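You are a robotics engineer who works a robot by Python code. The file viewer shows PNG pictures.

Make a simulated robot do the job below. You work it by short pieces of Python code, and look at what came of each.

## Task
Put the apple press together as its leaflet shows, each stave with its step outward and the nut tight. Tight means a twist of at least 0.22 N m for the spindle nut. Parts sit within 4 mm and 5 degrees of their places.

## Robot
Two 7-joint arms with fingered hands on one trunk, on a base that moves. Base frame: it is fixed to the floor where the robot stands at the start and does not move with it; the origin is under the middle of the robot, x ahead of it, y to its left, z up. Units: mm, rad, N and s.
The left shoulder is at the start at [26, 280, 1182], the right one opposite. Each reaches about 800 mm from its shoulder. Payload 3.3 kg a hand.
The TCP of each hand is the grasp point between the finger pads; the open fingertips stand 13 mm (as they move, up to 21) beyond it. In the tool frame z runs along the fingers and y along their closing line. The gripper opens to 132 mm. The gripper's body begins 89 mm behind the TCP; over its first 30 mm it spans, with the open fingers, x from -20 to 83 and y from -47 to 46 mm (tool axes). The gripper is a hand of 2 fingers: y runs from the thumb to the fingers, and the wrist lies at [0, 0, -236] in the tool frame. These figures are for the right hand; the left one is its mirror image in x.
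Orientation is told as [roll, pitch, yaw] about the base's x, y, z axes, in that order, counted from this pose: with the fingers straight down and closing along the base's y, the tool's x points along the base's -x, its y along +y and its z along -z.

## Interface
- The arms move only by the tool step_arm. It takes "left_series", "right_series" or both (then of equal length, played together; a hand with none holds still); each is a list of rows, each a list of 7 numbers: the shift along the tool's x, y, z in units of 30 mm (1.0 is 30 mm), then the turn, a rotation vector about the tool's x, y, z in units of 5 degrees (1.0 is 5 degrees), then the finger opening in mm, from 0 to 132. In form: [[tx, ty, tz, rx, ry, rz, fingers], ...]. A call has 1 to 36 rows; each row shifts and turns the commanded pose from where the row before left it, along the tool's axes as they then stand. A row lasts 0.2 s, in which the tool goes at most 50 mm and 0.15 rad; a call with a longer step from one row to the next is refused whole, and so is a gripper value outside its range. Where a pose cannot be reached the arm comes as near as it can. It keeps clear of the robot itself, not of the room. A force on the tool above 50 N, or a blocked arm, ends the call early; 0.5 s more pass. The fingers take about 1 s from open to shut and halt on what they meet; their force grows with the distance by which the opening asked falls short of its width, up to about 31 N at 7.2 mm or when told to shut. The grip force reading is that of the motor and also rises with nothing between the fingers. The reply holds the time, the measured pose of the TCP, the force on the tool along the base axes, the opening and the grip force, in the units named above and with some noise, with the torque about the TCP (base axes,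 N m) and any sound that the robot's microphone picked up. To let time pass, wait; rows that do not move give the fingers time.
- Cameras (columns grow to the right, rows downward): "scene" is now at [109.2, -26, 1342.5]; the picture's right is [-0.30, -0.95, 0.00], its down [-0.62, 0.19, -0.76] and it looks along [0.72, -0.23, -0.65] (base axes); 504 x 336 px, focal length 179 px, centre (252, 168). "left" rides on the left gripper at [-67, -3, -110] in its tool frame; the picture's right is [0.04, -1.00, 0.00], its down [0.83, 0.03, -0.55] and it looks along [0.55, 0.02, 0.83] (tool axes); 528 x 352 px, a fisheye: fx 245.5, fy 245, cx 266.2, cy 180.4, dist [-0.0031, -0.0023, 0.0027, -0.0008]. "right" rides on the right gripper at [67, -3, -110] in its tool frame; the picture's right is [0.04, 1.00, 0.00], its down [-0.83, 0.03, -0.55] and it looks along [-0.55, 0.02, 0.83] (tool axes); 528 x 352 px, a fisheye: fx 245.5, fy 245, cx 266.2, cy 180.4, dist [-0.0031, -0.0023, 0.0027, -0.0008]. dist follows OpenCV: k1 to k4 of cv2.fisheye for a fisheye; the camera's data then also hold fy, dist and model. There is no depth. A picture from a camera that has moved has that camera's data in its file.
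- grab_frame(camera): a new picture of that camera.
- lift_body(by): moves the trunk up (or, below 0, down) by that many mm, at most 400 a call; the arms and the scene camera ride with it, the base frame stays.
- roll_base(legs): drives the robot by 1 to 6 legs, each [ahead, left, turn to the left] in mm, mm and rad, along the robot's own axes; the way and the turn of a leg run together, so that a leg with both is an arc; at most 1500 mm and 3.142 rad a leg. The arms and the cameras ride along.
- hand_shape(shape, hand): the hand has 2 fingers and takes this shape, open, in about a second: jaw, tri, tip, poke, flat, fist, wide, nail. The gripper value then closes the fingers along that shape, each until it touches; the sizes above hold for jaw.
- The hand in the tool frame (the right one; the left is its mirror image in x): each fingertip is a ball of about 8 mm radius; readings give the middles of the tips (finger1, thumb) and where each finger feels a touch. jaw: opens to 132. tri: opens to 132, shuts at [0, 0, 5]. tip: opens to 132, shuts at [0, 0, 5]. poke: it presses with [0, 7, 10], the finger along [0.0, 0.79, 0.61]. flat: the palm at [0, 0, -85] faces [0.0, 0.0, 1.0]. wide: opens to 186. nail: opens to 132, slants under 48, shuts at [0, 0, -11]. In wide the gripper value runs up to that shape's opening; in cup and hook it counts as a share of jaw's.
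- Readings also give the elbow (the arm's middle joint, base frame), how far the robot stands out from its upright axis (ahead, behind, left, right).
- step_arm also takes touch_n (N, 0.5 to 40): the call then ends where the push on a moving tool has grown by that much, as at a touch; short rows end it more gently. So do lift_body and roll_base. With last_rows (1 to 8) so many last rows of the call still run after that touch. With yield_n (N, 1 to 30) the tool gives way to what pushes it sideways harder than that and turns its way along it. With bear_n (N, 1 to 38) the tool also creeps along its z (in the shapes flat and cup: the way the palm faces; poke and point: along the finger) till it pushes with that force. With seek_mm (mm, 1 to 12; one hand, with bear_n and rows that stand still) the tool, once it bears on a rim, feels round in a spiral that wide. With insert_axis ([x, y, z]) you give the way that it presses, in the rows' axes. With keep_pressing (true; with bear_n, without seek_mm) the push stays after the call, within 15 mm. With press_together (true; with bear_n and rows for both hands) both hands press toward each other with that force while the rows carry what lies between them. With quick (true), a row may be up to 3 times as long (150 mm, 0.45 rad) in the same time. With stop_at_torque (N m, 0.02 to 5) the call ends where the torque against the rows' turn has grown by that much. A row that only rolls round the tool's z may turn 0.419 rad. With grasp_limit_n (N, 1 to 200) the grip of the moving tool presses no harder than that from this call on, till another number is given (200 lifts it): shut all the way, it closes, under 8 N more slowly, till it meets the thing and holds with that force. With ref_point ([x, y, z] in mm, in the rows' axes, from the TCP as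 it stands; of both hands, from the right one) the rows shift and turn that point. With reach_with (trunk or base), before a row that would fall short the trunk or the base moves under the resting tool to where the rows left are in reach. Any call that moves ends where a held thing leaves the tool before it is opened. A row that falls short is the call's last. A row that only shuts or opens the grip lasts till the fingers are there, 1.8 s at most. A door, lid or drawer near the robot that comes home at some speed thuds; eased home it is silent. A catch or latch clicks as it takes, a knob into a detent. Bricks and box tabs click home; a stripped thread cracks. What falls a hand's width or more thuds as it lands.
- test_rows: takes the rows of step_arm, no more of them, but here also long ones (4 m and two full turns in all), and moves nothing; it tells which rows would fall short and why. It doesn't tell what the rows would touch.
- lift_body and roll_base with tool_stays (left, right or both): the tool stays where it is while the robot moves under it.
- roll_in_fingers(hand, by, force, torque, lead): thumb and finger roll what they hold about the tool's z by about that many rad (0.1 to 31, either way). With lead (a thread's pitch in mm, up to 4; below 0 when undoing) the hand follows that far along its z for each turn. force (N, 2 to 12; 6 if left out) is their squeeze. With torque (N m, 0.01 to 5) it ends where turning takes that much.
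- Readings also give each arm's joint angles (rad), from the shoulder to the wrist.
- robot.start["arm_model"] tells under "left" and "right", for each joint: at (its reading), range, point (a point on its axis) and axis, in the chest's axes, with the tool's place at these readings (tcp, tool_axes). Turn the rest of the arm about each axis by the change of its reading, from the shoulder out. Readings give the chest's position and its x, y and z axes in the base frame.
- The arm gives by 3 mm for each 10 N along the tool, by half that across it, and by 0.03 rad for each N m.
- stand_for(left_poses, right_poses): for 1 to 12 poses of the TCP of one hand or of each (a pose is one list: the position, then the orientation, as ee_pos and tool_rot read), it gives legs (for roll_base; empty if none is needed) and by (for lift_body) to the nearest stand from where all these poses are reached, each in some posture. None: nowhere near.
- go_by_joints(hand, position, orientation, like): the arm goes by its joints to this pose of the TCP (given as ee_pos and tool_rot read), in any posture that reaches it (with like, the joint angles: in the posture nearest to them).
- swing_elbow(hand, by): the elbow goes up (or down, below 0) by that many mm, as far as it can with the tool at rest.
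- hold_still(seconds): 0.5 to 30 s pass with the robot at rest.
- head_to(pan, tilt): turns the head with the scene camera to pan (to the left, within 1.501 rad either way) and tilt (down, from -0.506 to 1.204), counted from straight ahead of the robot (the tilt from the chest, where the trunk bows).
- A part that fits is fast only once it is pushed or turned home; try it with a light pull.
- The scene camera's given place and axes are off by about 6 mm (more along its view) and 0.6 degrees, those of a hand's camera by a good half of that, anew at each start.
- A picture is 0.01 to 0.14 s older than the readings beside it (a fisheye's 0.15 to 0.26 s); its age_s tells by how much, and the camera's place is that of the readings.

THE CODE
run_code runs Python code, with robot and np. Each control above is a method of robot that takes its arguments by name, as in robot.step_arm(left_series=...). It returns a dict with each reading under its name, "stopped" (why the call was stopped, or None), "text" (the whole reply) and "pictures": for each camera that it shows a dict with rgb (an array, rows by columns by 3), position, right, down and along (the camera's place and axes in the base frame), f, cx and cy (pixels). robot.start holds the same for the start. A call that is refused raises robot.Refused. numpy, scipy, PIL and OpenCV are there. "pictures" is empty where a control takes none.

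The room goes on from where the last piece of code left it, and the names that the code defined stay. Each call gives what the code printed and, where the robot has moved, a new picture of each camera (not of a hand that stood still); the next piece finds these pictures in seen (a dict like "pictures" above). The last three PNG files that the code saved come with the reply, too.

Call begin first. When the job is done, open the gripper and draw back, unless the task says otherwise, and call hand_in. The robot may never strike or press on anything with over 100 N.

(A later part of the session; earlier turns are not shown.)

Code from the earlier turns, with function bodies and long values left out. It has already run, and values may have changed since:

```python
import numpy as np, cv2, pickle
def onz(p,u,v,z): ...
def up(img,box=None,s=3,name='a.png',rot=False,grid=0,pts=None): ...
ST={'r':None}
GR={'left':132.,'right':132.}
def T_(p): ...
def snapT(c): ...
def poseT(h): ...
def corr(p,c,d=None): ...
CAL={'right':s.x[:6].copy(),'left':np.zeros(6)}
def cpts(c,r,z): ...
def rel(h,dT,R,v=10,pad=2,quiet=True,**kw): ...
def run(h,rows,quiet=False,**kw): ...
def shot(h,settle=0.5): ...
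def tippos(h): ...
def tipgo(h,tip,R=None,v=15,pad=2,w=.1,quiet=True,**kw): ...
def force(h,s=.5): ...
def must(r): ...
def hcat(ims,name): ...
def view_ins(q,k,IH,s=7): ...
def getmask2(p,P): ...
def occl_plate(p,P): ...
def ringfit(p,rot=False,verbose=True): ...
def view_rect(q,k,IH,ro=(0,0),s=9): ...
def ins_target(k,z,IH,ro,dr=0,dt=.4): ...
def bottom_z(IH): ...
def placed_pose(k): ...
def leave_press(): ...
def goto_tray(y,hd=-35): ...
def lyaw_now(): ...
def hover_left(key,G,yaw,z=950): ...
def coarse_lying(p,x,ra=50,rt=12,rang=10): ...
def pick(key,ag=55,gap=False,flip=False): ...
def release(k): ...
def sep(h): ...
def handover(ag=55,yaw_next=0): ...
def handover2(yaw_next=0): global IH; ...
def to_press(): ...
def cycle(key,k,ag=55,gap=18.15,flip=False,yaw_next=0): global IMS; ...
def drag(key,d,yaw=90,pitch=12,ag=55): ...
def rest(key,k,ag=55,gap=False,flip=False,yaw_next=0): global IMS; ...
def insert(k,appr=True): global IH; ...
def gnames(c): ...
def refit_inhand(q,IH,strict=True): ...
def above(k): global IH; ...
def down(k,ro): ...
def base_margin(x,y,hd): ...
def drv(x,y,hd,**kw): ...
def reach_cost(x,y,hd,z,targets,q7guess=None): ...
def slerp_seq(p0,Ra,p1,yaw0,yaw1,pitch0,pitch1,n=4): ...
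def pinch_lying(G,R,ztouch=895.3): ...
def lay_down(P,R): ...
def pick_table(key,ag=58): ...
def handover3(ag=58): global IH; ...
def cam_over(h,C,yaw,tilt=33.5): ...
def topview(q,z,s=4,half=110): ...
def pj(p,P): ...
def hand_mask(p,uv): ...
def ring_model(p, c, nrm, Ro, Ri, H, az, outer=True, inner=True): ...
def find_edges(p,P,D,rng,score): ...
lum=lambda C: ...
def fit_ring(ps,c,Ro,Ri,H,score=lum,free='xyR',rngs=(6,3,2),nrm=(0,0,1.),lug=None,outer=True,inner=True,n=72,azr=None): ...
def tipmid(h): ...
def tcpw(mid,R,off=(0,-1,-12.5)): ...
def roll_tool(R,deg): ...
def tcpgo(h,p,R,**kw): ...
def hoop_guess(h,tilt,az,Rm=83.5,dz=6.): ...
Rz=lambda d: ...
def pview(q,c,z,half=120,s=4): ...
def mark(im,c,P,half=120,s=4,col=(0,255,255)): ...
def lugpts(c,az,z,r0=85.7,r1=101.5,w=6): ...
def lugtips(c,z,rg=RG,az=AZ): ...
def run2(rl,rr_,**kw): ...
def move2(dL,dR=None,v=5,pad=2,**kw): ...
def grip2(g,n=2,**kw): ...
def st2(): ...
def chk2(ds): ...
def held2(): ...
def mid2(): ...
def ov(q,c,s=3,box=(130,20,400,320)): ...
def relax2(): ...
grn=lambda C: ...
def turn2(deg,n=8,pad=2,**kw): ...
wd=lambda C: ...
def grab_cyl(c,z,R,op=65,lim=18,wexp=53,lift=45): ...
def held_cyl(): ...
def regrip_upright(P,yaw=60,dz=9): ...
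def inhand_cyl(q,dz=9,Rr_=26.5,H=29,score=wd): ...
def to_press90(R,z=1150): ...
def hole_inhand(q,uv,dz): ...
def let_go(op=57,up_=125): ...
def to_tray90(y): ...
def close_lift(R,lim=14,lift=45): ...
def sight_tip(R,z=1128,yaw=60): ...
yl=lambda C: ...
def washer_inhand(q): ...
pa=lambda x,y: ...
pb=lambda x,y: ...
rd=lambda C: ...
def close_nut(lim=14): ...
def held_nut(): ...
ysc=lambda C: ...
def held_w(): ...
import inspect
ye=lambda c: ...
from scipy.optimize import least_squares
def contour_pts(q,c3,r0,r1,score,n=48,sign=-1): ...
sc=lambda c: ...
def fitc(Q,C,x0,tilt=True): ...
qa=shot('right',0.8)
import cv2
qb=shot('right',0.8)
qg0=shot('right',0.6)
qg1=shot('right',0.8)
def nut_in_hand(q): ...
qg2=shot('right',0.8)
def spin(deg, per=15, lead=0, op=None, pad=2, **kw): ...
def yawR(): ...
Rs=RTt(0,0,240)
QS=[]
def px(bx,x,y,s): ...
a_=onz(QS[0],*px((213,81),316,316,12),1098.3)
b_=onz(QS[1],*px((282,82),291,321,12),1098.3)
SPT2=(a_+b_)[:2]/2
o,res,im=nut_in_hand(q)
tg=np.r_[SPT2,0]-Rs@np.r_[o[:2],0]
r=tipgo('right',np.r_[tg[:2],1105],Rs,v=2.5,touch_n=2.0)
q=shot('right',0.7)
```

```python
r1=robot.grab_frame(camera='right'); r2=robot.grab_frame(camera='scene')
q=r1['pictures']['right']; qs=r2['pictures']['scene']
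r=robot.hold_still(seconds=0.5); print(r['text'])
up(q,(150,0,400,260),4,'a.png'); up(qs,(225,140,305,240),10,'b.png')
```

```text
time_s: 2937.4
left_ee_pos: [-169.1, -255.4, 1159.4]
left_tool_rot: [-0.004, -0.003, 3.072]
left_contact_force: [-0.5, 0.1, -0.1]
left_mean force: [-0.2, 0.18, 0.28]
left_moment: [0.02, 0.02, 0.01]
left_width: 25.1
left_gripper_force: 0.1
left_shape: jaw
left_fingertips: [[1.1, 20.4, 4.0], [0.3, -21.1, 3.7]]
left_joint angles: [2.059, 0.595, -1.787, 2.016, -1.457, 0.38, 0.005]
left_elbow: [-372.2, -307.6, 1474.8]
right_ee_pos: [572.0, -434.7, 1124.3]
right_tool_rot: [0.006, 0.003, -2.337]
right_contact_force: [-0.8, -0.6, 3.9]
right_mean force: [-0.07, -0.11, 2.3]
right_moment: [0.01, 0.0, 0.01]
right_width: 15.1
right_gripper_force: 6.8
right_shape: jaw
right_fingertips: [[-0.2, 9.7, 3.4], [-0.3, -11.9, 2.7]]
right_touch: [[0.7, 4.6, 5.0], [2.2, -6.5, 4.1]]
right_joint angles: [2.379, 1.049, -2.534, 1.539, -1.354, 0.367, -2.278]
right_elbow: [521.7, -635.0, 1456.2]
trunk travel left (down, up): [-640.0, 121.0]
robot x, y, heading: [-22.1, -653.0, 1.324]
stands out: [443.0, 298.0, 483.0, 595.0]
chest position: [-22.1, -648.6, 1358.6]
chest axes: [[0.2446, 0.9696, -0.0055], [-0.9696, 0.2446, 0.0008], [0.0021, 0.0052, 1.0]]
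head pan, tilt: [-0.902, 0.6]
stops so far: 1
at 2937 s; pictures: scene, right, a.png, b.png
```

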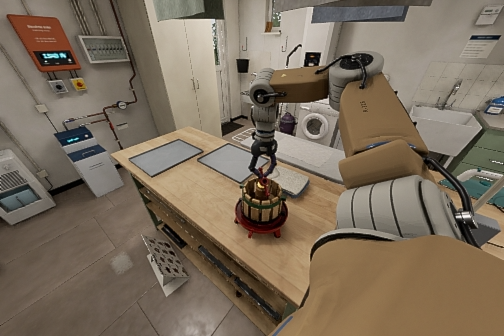

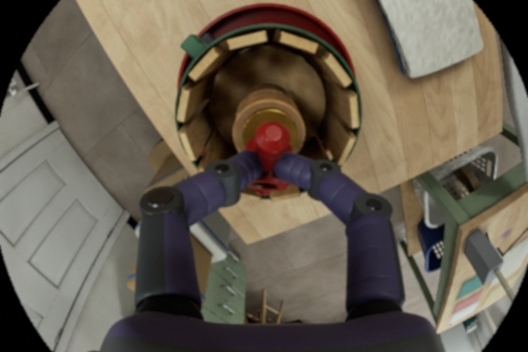

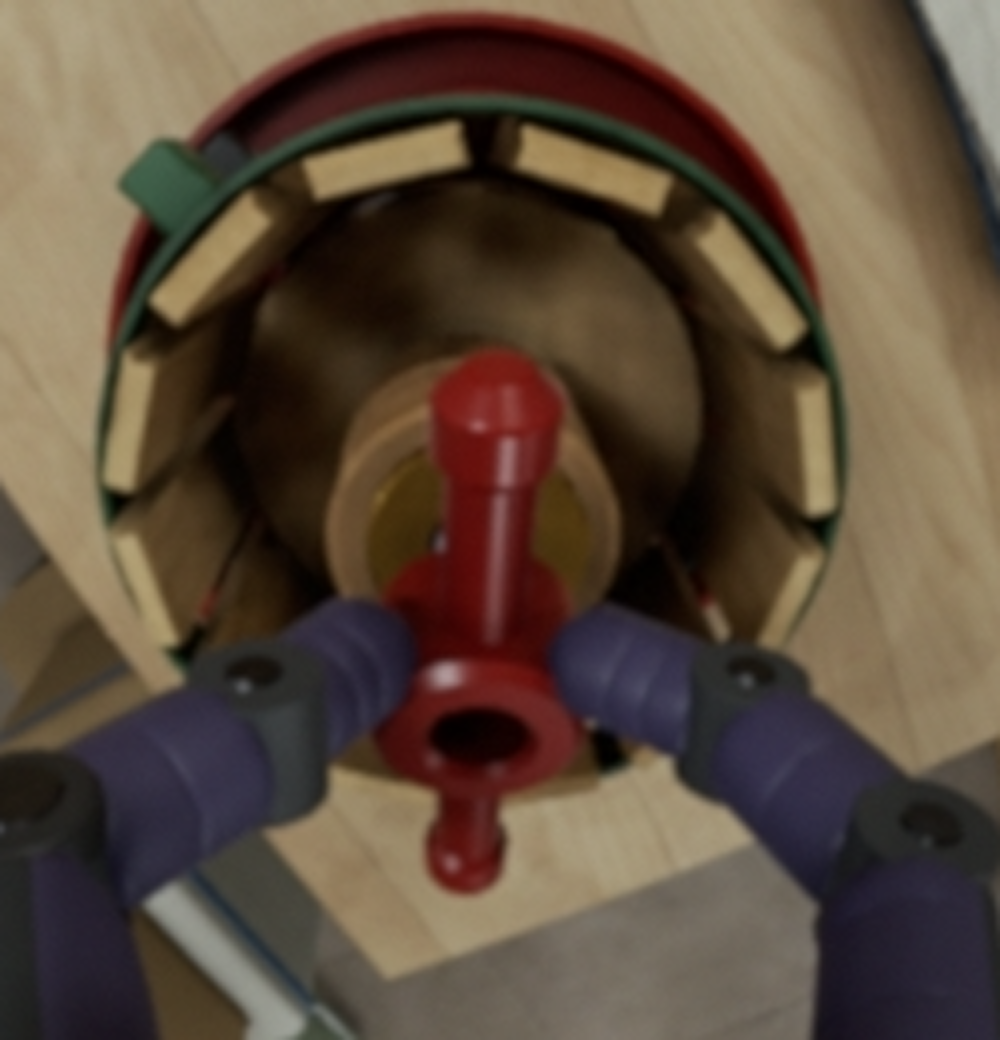

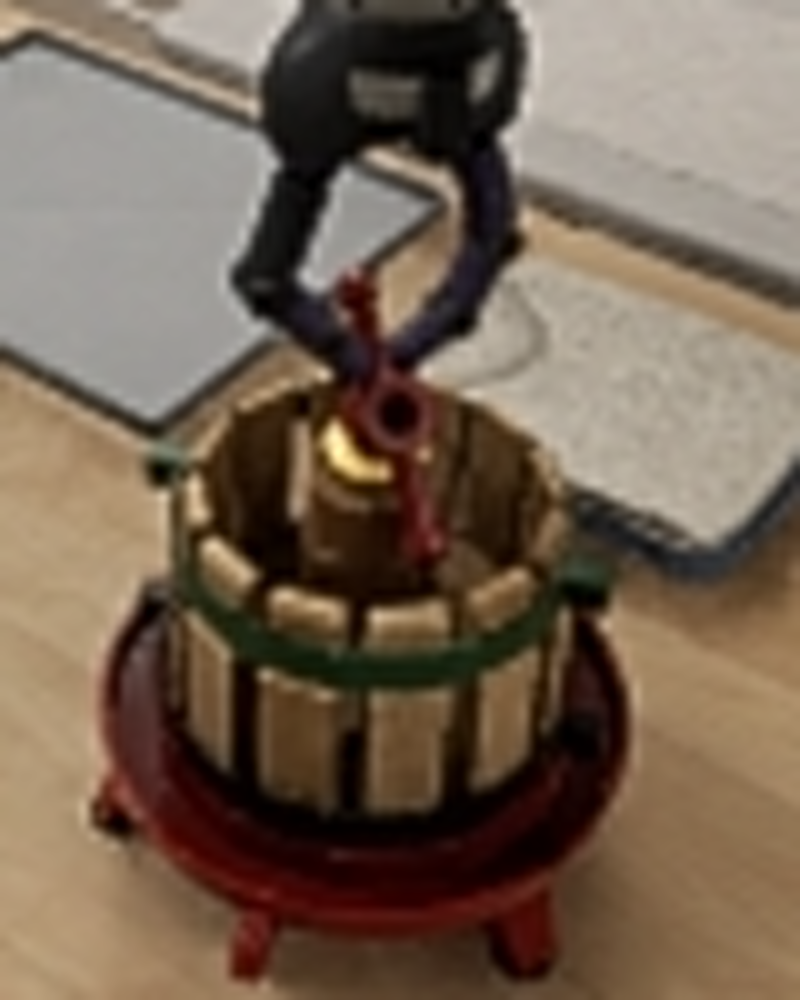

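```python
qN=seen['right']; qSN=seen['scene']; print(qN.get('age_s'),qSN.get('age_s'))
up(qN,(222,90,322,215),9,'a.png',grid=0); up(qSN,(240,155,290,205),16,'b.png')
```

```text
0.196 0.047
at 2937 s; pictures: a.png, b.png
```

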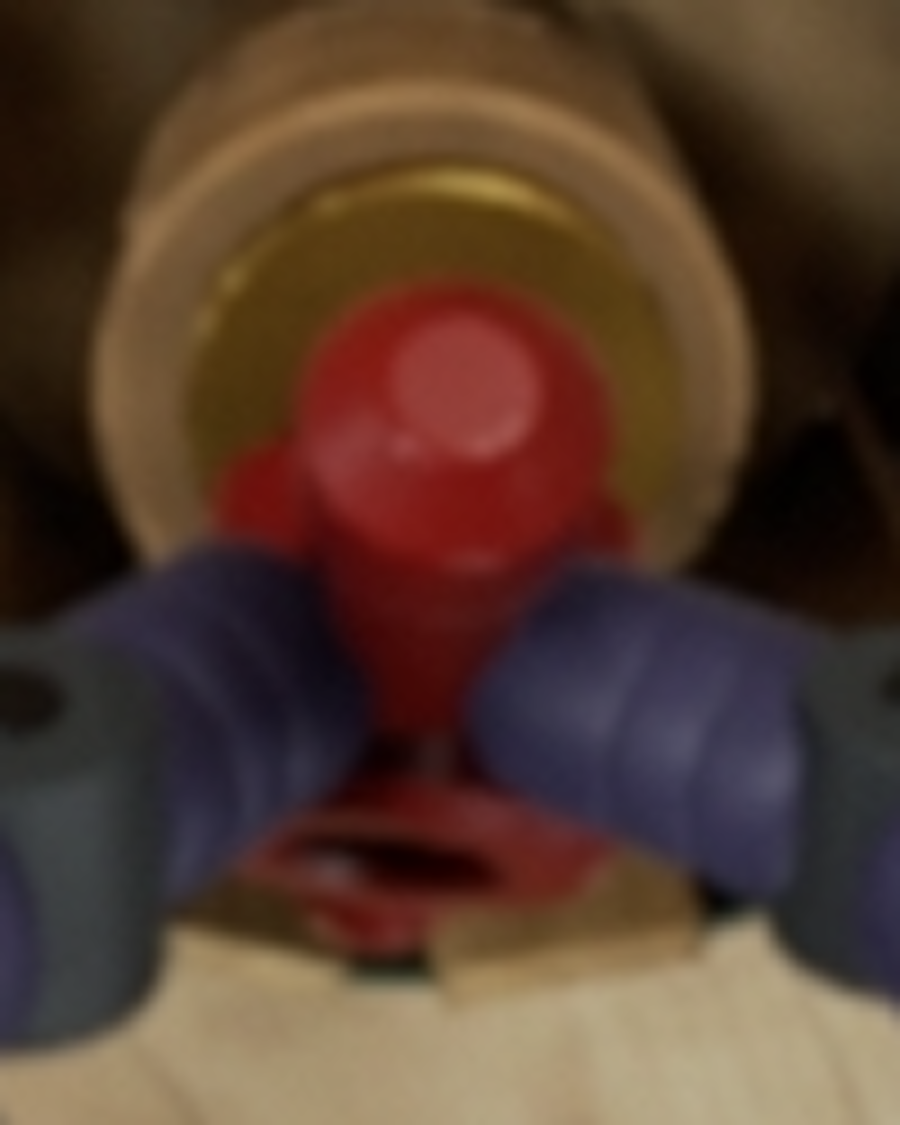

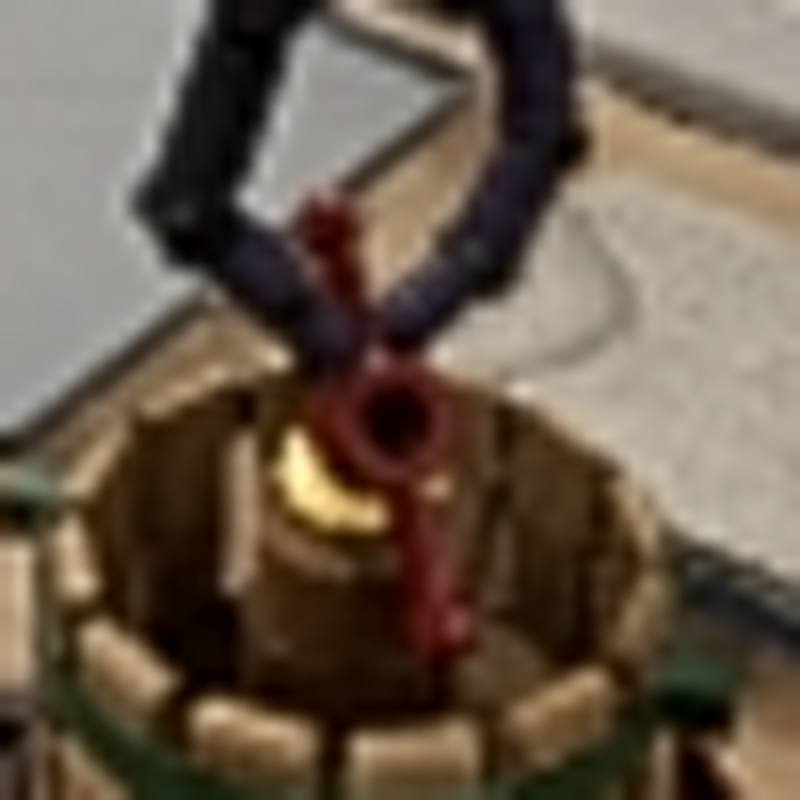

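```python
from scipy.spatial.transform import Rotation as Rot_
def nut_pts(c,Rm,Hb=19.,Ht=10.4,n=24):
    a=np.linspace(0,2*np.pi,n,endpoint=False); P=[]
    for r_,z_ in ((15,-Hb),(15,Ht-1.5),(7,Ht)): P.append(np.c_[r_*np.cos(a),r_*np.sin(a),np.full(n,z_)])
    for s in (1,-1):
        for x_,r_ in ((KN[0],7.5),(KN[1],7.5),(KN[2],3.5)): P.append(np.c_[np.full(n//2,s*x_),r_*np.cos(a[::2]),r_*np.sin(a[::2])])
    return np.vstack(P)@Rm.T+c
KN=[41,51,55]
ims=[up(qb,(180,45,360,245),4,None,pts=pj(qb,nut_pts(np.r_[859.26,199.17,903],Rz(53))))]
pT,Rt=poseT('right'); print(pT,Rt)
def Rnut(th_,yw=0,rl=0): return Rz(60+yw)@Rot_.from_euler('y',-th_,degrees=True).as_matrix()@Rot_.from_euler('x',rl,degrees=True).as_matrix()
obs=[(qN,(KN[2],0,0),px((222,90),465,385,9),1),(qN,(0,0,10.4),px((222,90),395,860,9),1),(qN,(KN[1],0,0),px((222,90),455,425,9),1)]
obsS=[((47,0,0),px((240,155),328,222,16)),((0,0,10.4),px((240,155),397,415,16)),((-47,0,0),px((240,155),440,628,16))]
def fn(x):
    Rm=Rnut(*x[3:6]); res=[]
    for q_,P,uv,w in obs: res+=list((pj(q_,x[:3]+Rm@np.array(P,float))[0]-uv)*w*2)
    for P,uv in obsS: res+=list((pj(qSN,x[:3]+Rm@np.array(P,float))[0]+x[6:8]-uv)*2.5)
    d=np.linalg.norm(x[:3]+Rm@np.array([KN[1],0,0.])-T_(qN['position'])); res.append((15/d*245.3-35)*1.5)
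    return np.r_[res,x[6:8]*.5,x[5]*.1]
s=least_squares(fn,np.r_[655,-292,1103,42,0,0,0,0]); xN=s.x; print(np.round(xN,1),np.round(s.fun,1))
Rm=Rnut(*xN[3:6]); print('mouth',xN[:3]-19*Rm[:,2],'tool',Rt.T@(xN[:3]-pT), 'spindle tip in nut',Rm.T@(np.r_[SPT2,1098.3]-xN[:3]))
ims.append(up(qN,(222,90,322,215),6.4,None,pts=pj(qN,nut_pts(xN[:3],Rm))))
hcat(ims,'a.png')
up(qSN,(240,155,290,205),16,'b.png',pts=pj(qSN,np.vstack([nut_pts(xN[:3],Rm),cpts(SPT2,20,1077)]))+xN[6:8])
```

```text
[ 660.83 -284.05 1123.31] [[ 0.5   0.87  0.01]
 [ 0.87 -0.5  -0.  ]
 [ 0.    0.01 -1.  ]]
[ 599.3 -407.2 1175.1   63.8   -8.4  -10.9    0.2   20.3] [ -0.3  -0.4   0.1   0.1   0.4   0.5   2.7  -0.5   0.1   1.1  -2.8  -2.7 -22.2   0.1  10.2  -1.1]
mouth [ 612.47 -396.29 1166.84] tool [-137.25    8.49  -52.2 ] spindle tip in nut [ -10.3    56.22 -145.21]
at 2937 s; pictures: a.png, b.png
```

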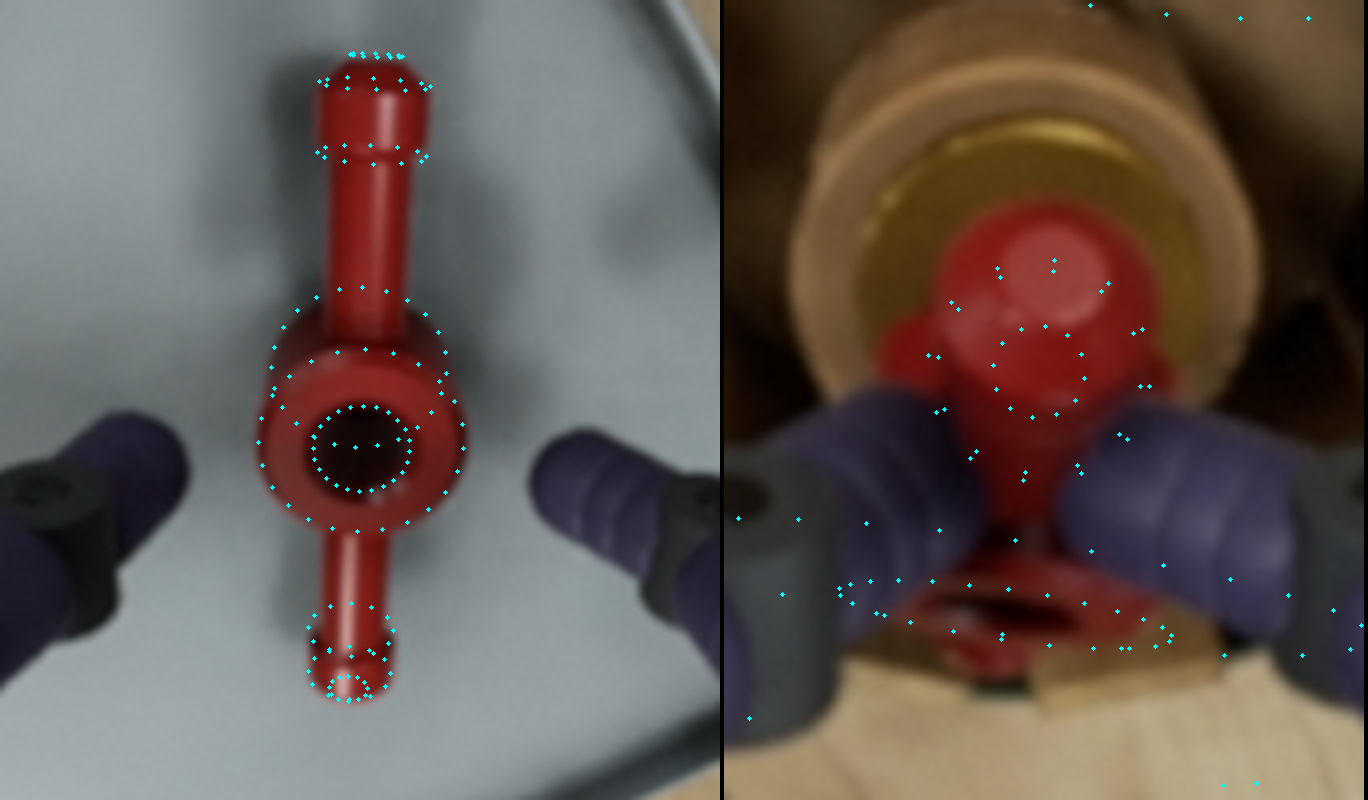

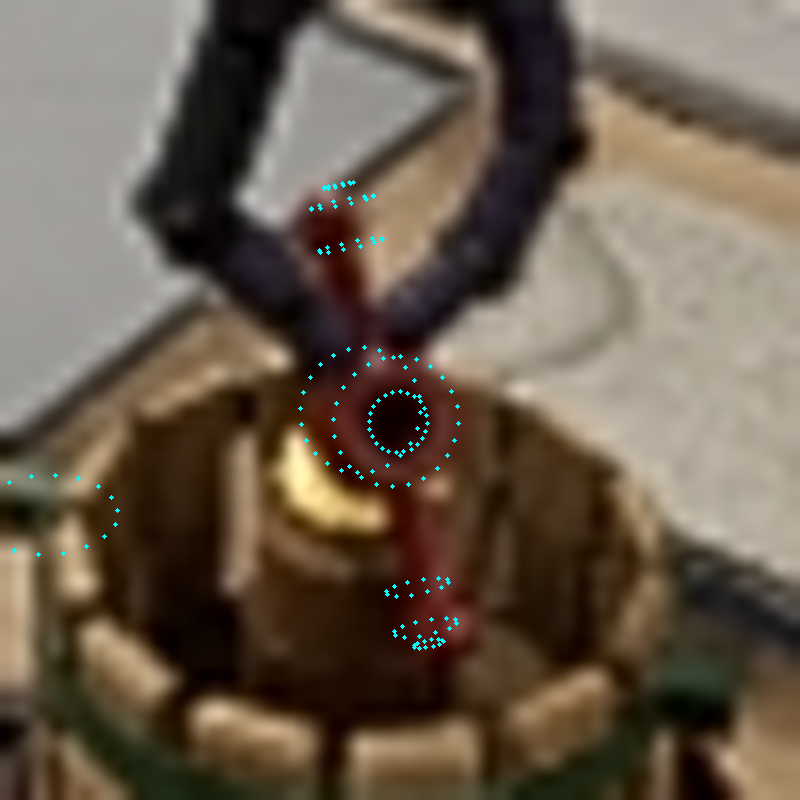

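```python
print(qN.keys(), qb.keys())
print(qN['position'],T_(qN['position']),qb['position'])
print(pj(qN,np.r_[SPT2,1077]),pj(qSN,np.r_[SPT2,1077]),pj(QS[0],np.r_[SPT2,1077]))
import dis
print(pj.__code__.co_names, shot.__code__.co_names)
```

```text
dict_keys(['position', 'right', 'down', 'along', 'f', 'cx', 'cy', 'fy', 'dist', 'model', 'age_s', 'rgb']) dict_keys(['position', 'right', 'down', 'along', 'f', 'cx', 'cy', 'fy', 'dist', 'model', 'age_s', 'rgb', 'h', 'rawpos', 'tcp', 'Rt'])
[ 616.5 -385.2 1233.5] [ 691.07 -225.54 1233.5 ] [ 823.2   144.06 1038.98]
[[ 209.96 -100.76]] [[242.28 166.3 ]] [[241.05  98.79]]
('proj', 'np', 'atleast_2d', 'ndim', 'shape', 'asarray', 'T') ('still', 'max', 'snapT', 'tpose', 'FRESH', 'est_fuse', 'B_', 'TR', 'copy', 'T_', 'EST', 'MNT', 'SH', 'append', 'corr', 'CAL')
at 2937 s; pictures: none, as the robot has not moved
```

```python
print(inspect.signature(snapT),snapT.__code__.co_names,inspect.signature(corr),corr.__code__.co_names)
qNT=snapT('right'); qST=snapT('scene')
qNT['h']='right'
try: qNc=corr(qNT,CAL['right'])
except Exception as e: print('corr',e,type(CAL),CAL)
print(pj(qNT,np.r_[SPT2,1077]),pj(qST,np.r_[SPT2,1077]))
print(np.abs(qNT['rgb'].astype(int)-qN['rgb']).mean())
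```

```text
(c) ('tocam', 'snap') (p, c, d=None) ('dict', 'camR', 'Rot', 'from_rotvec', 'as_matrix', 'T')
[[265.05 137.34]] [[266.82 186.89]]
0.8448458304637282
at 2937 s; pictures: none, as the robot has not moved
```

```python
qN=qNc; qSN=qST; print(qN['position'],pj(qN,np.r_[SPT2,1077]))
KN=[41,50.5,54.5]
obs=[(qN,(KN[2],0,0),px((222,90),465,385,9),1),(qN,(0,0,10.4),px((222,90),395,860,9),1),(qN,(KN[1],0,0),px((222,90),455,425,9),1)]
def fn(x):
    Rm=Rnut(*x[3:6]); res=[]
    for q_,P,uv,w in obs: res+=list((pj(q_,x[:3]+Rm@np.array(P,float))[0]-uv)*w*2)
    for P,uv in obsS: res+=list((pj(qSN,x[:3]+Rm@np.array(P,float))[0]+x[6:8]-uv)*2.5)
    res+=list((pj(qSN,np.r_[SPT2,1077])[0]+x[6:8]-px((240,155),362,470,16))*2)
    d=np.linalg.norm(x[:3]+Rm@np.array([KN[1],0,0.])-qN['position']); res.append((14.6/d*245.3-35)*1.5)
    return np.r_[res,x[5]*.1]
s=least_squares(fn,np.r_[655,-292,1103,42,0,0,0,0]); xN=s.x; print(np.round(xN,1),np.round(s.fun,1))
Rm=Rnut(*xN[3:6]); print('mouth',xN[:3]-17*Rm[:,2],'tool',Rt.T@(xN[:3]-pT), 'spindle tip in nut',Rm.T@(np.r_[SPT2,1098.3]-xN[:3]),'tips in nut',Rm.T@(pT+Rt@np.array([0,0,3.])-xN[:3]))
up(qN,(222,90,322,215),8,'a.png',pts=pj(qN,np.vstack([nut_pts(xN[:3],Rm,Hb=17),cpts(SPT2,20,1077)])))
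up(qSN,(240,155,290,205),16,'b.png',pts=pj(qSN,np.vstack([nut_pts(xN[:3],Rm,Hb=17),cpts(SPT2,20,1077)]))+xN[6:8])
```

```text
[ 688.74 -224.18 1237.94] [[268.19 135.96]]
[ 653.5 -293.8 1105.7   43.3   -1.7    1.2   -4.6   -2.1] [-0.3  0.6 -0.1  0.   0.3 -0.6  0.2  0.7  0.1 -0.5 -0.5 -1.7  0.2  1.8 -1.9  0.1]
mouth [ 659.28 -283.75 1093.28] tool [-12.23  -1.62  17.6 ] spindle tip in nut [  2.53  -1.56 -12.45] tips in nut [18.94 -1.11  2.32]
at 2937 s; pictures: a.png, b.png
```

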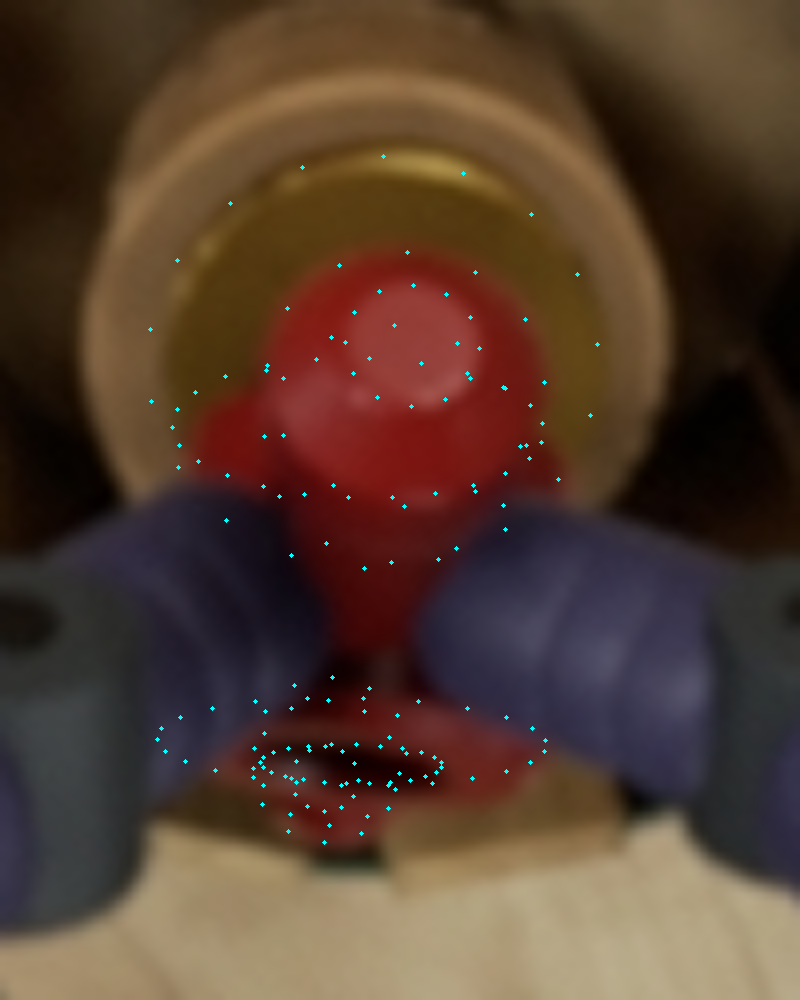

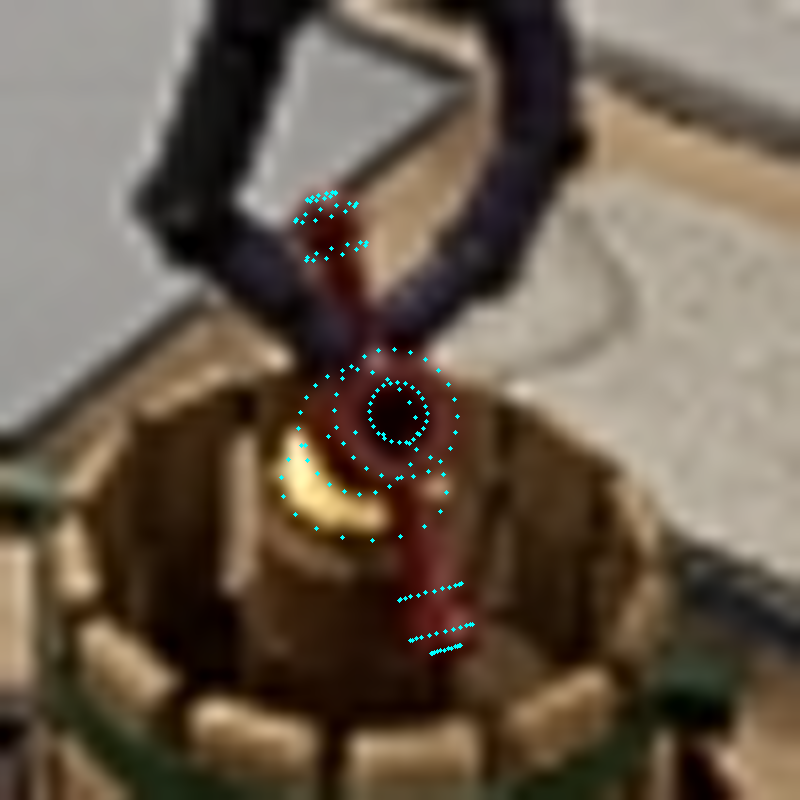

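```python
r=run('right',[[0,0,0,0,0,0,0.]]*3,quiet=True,grasp_limit_n=9); GR['right']=0.
def rep(r): print(r['stopped'],'w',r['right_width'],'gf',r['right_gripper_force'],'tips',r['right_fingertips'],'touch',r.get('right_touch'),'F',np.round(force('right'),1),np.round(poseT('right')[0],1))
rep(r)
bx_=np.array([.5,.866,0]); A0=83.7; RAD=22.6
def arc(a0,a1,r0=RAD,r1=RAD):
    f=lambda a,r_:bx_*r_*np.cos(np.radians(a))+np.array([0,0,r_*np.sin(np.radians(a))])
    return rel('right',f(a1,r1)-f(a0,r0),Rs,v=1.5,pad=2)
if not r['stopped']:
    r=arc(83.7,73); rep(r)
q=shot('right',0.5); up(q,(200,50,340,240),5,'a.png')
```

```text
None w 14.2 gf 8.8 tips [[-0.2, 9.7, 3.4], [-0.3, -11.9, 2.7]] touch [[1.0, 5.0, 4.8], [1.8, -5.7, 5.4]] F [-0.2  0.1  3.6] [ 660.8 -284.1 1123.3]
None w 14.2 gf 9.4 tips [[-0.2, 9.7, 3.4], [-0.3, -11.9, 2.7]] touch [[0.8, 4.5, 5.2], [1.3, -6.1, 4.6]] F [-0.4 -0.   2.7] [ 662.4 -281.1 1122.8]
at 2941 s; pictures: scene, a.png
```

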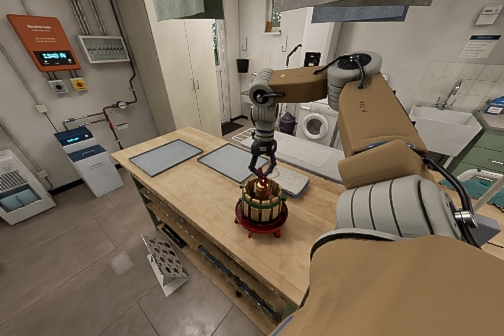

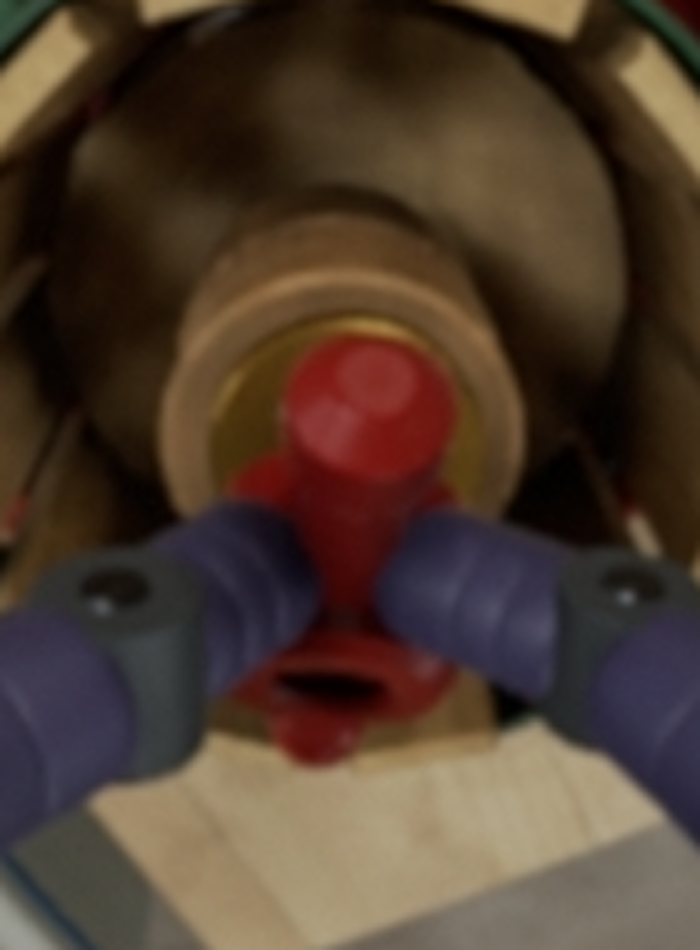

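```python
IM=[]
for a0,a1 in ((73,62),(62,52)):
    r=arc(a0,a1); rep(r)
    q=shot('right',0.5); IM.append(up(q,(200,50,340,240),5,None))
    if r['stopped'] or r.get('right_touch') is None or force('right')[2]<-0.8: break
hcat(IM,'a.png')
```

```text
None w 14.3 gf 9.3 tips [[-0.2, 9.7, 3.4], [-0.3, -11.9, 2.7]] touch [[1.3, 4.9, 5.3], [0.6, -6.6, 5.0]] F [-0.5 -0.1  3.6] [ 664.5 -277.7 1121.5]
None w 11.0 gf 5.1 tips [[0.0, 11.1, 4.1], [-0.2, -10.6, 3.0]] touch [[1.3, 4.8, 6.3], [-0.3, -5.8, 6.9]] F [0.8 1.5 2.9] [ 666.  -274.9 1119.2]
at 2946 s; pictures: scene, right, a.png
```

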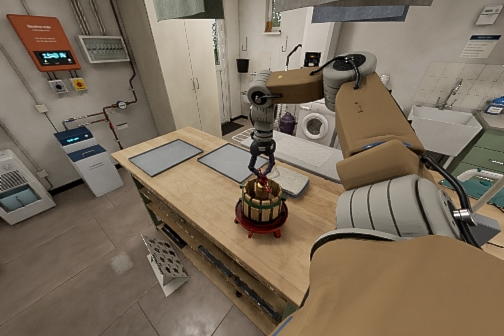

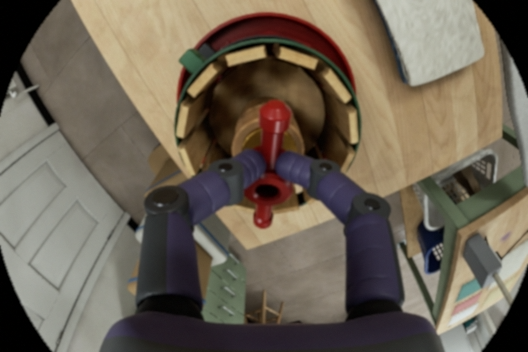

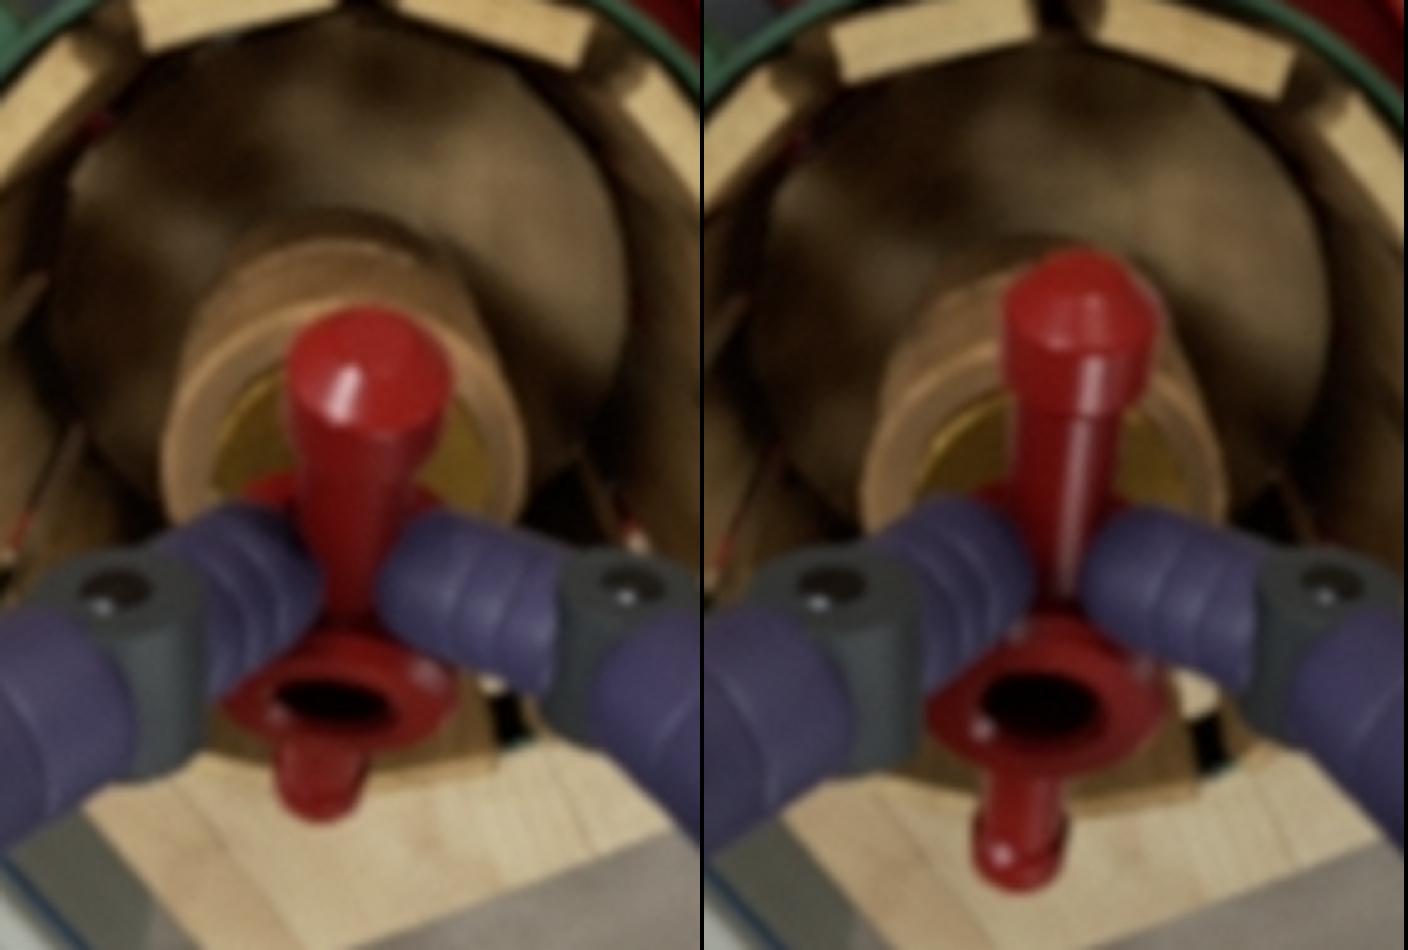

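```python
def redmask(q):
    c=cv2.GaussianBlur(q['rgb'].astype(np.float32),(0,0),.5); return (c[...,0]-np.maximum(c[...,1],c[...,2]))/(c[...,0]+15)
def fit_nut_pts(q,bx,S,bore,ring41,wid,wy,far,x0,hub=None):
    def fn(x):
        Rm=Rnut(*x[3:6]); f=lambda P:pj(q,x[:3]+Rm@np.array(P,float))[0]
        res=list((f((0,0,10.4))-px(bx,*bore,S))*2)+list((f((41,0,7.3))-px(bx,*ring41,S))*1.5)
        P=nut_pts(x[:3],Rm,Hb=15); uv=pj(q,P)
        res.append((uv[72:108,1].min()-px(bx,0,wy,S)[1])*2); res.append((uv[108:,1].max()-px(bx,*far,S)[1])*2)
        res.append((f((-50,0,0))[0]-px(bx,*far,S)[0])*2)
        res.append((np.ptp(uv[84:96,0])*7.3/7.5-wid/S)*1.5); res.append(x[5]*.2)
        return np.array(res)
    s=least_squares(fn,x0); return s.x,s.fun
x_,f_=fit_nut_pts(q,(200,50),5,(338,705),(378,415),152,246,(314,890),np.r_[657,-290,1108,20,0,0]); print(np.round(x_,1),np.round(f_,1))
Rm=Rnut(*x_[3:6]); pT,Rt=poseT('right')
print('spindle tip in nut',Rm.T@(np.r_[SPT2,1098.3]-x_[:3]),'tips in nut',Rm.T@(pT+Rt@np.array([0,0,3.5])-x_[:3]))
up(q,(200,50,340,240),5,'a.png',pts=pj(q,nut_pts(x_[:3],Rm,Hb=15)))
```

```text
[ 658.1 -288.3 1104.2   16.3   -2.6   -2.4] [ 0.2 -0.4 -0.1  1.1 -0.6  0.2 -0.1 -0.7 -0.5]
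spindle tip in nut [ 1.44  0.02 -6.6 ] tips in nut [18.29  0.21  6.44]
at 2946 s; pictures: a.png
```

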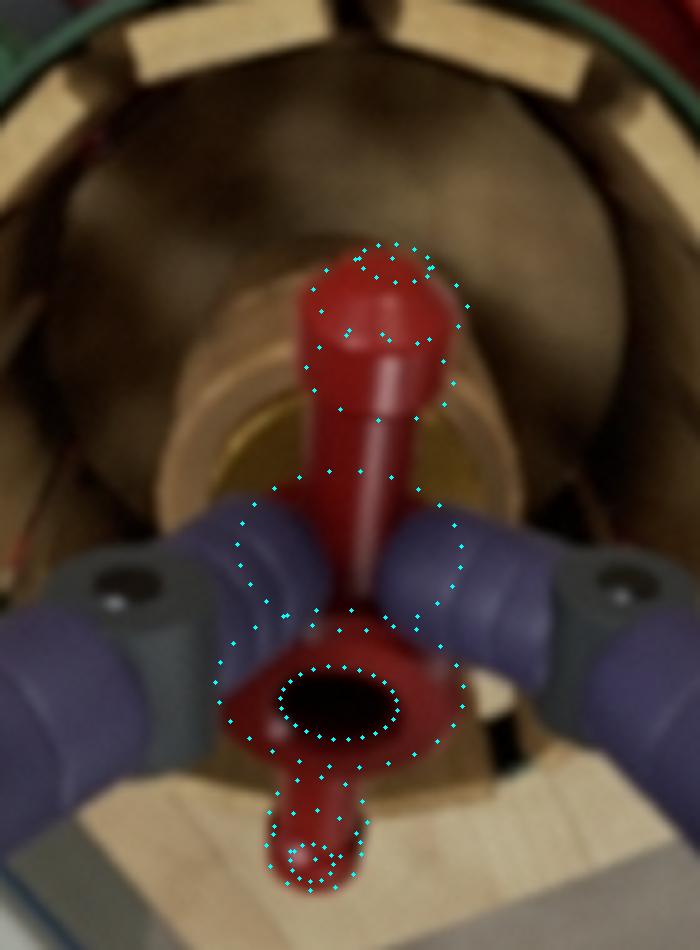

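```python
IM=[]
for d in ((3.2,-2.2),(2.8,-2.2)):
    r=rel('right',bx_*d[0]+np.array([0,0,d[1]]),Rs,v=1.2,pad=2); rep(r)
    q=shot('right',0.5); IM.append(up(q,(200,50,340,260),4.5,None))
    if r['stopped'] or force('right')[2]>7: break
hcat(IM,'a.png')
```

```text
None w 8.0 gf 4.9 tips [[0.1, 7.9, 4.5], [0.2, -8.3, 2.1]] touch [[-2.2, 3.7, 6.7], [-2.9, -5.4, 6.3]] F [1.6 1.5 1.1] [ 667.8 -271.9 1116.7]
None w 0.0 gf 8.1 tips [[0.8, 6.4, 5.9], [0.4, -6.6, 5.3]] touch None F [0.2 0.1 0.9] [ 669.3 -269.6 1114.4]
at 2952 s; pictures: scene, right, a.png
```

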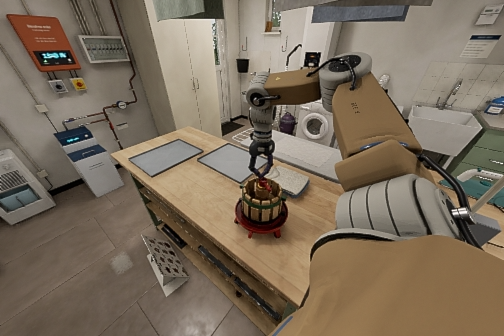

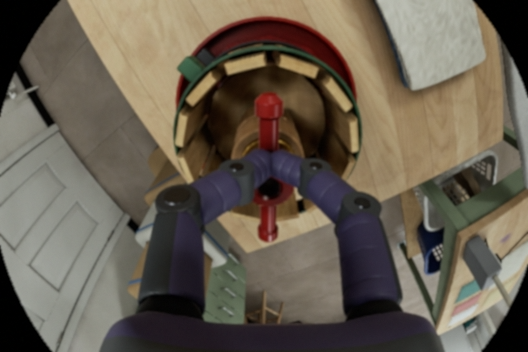

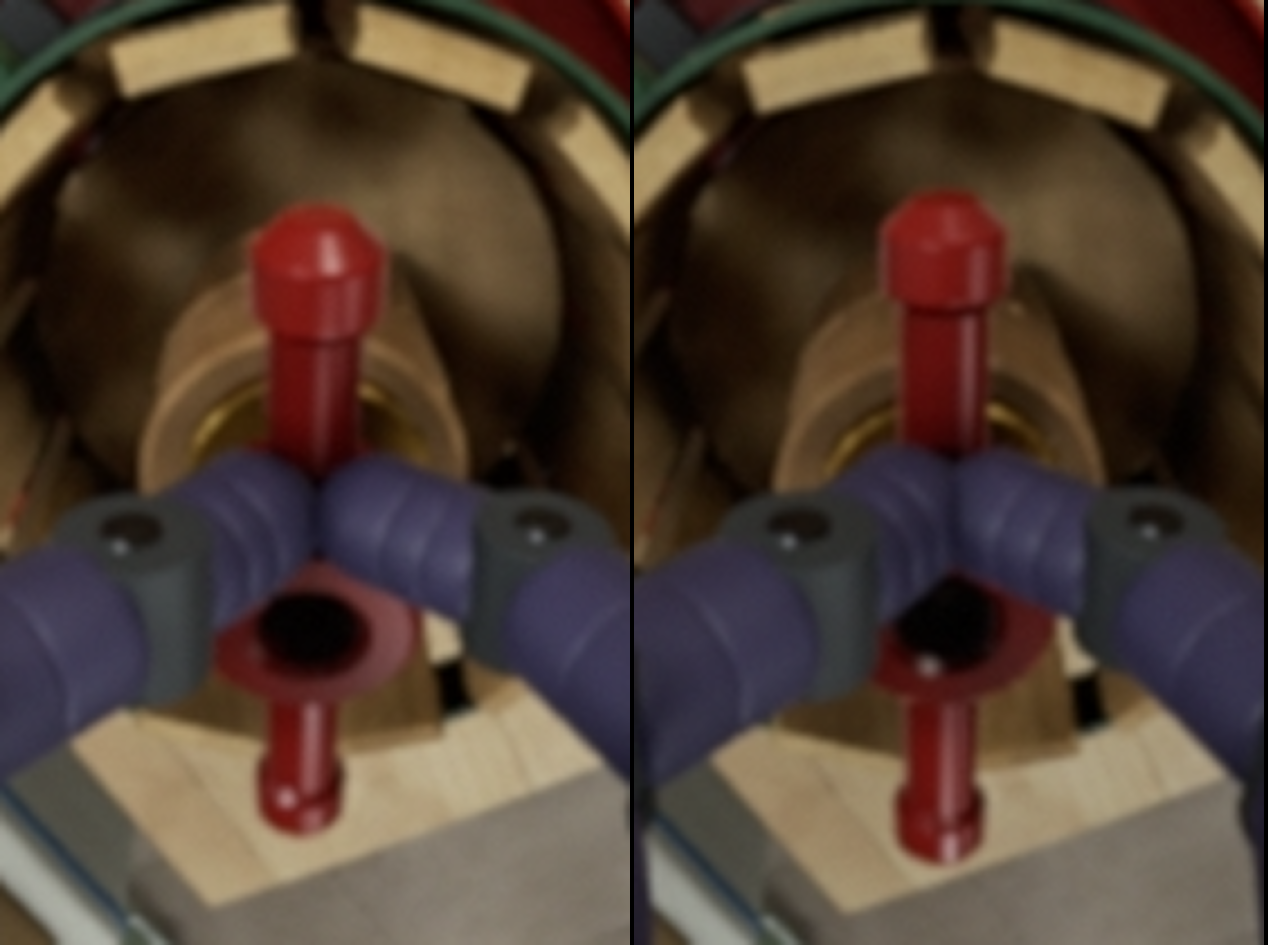

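```python
r=rel('right',[0,0,22],Rs,v=3); rep(r)
r=run('right',[[0,0,0,0,0,0,60.]]*4,quiet=True); GR['right']=60.
must(tipgo('right',np.r_[SPT2,1132]-bx_*5,Rs,v=6)); qa=shot('right',0.7)
must(tipgo('right',np.r_[SPT2,1132]+bx_*-55,Rs,v=8)); qb2=shot('right',0.7)
ims=[]
for q_ in (qa,qb2):
    u,v=pj(q_,np.r_[SPT2,1100])[0]; bx=(int(u)-60,max(0,int(v)-95),int(u)+60,max(0,int(v)-95)+180); print(bx)
    ims.append(up(q_,bx,5,None,pts=pj(q_,nut_pts(np.r_[SPT2,1100],Rz(60),Hb=15))))
hcat(ims,'a.png')
```

```text
Traceback (most recent call last):
  File "code263", line 2, in <module>
    r=rel('right',[0,0,22],Rs,v=3); rep(r)
  File "code41", line 7, in rel
    return run(h,rows+[[0,0,0,0,0,0,GR[h]]]*pad,quiet=quiet,**kw)
TypeError: rep() takes 1 positional argument but 2 were given
at 2953 s; pictures: scene, right
```

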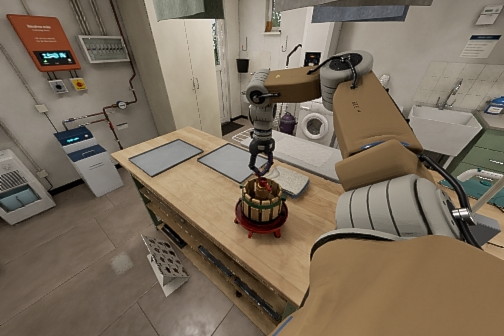

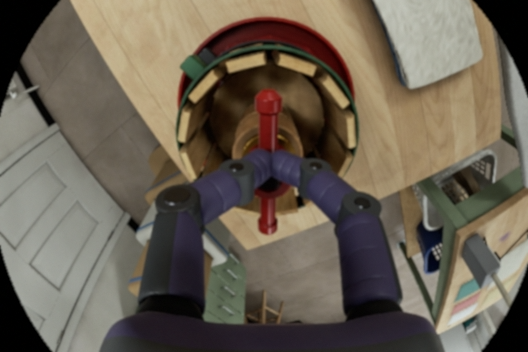

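```python
rp1=rep
def rep(a,b=None,*k,**kw):
    r,h=(a,b) if isinstance(a,dict) else (b,a)
    h=h or 'right'
    print(h,'t',r['time_s'],'pos',np.round(T_(r[h+'_ee_pos']),1),'F',np.round(T_(r[h+'_contact_force']),1),'M',np.round(T_(r[h+'_moment']),2),'w',r[h+'_width'],'gf',r[h+'_gripper_force'],'STOP:',r['stopped'])
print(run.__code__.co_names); print(ST['r'].get('stopped'), ST['r'].get('time_s'))
r=run('right',[[0,0,0,0,0,0,0.]]*2); rp1(r)
```

```text
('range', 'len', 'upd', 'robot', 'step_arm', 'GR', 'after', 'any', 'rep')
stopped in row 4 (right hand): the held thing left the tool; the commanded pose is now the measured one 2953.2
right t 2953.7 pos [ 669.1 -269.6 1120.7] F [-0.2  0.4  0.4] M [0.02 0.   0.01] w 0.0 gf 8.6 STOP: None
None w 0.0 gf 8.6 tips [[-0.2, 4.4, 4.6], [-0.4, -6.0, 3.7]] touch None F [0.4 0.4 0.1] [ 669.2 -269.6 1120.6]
at 2954 s; pictures: scene
```

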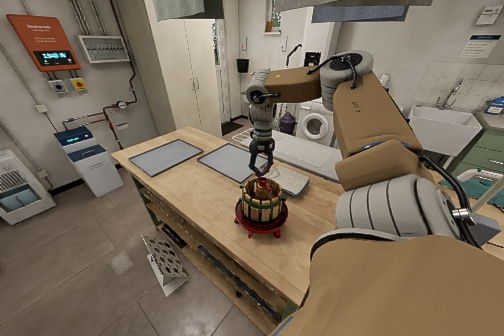

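```python
r=must(rel('right',[0,0,16],Rs,v=4))
r=run('right',[[0,0,0,0,0,0,60.]]*4,quiet=True); GR['right']=60.
must(tipgo('right',np.r_[SPT2,1132]-bx_*5,Rs,v=6)); qa=shot('right',0.7)
must(tipgo('right',np.r_[SPT2,1132]+bx_*-55,Rs,v=8)); qb2=shot('right',0.7)
ims=[]
for q_ in (qa,qb2):
    u,v=pj(q_,np.r_[SPT2,1100])[0]; bx=(int(u)-60,max(0,int(v)-95),int(u)+60,max(0,int(v)-95)+180); print(bx)
    ims.append(up(q_,bx,5,None,pts=pj(q_,nut_pts(np.r_[SPT2,1100],Rz(60),Hb=15))))
hcat(ims,'a.png')
```

```text
(209, 38, 329, 218)
(214, 0, 334, 180)
at 2962 s; pictures: scene, right, a.png
```

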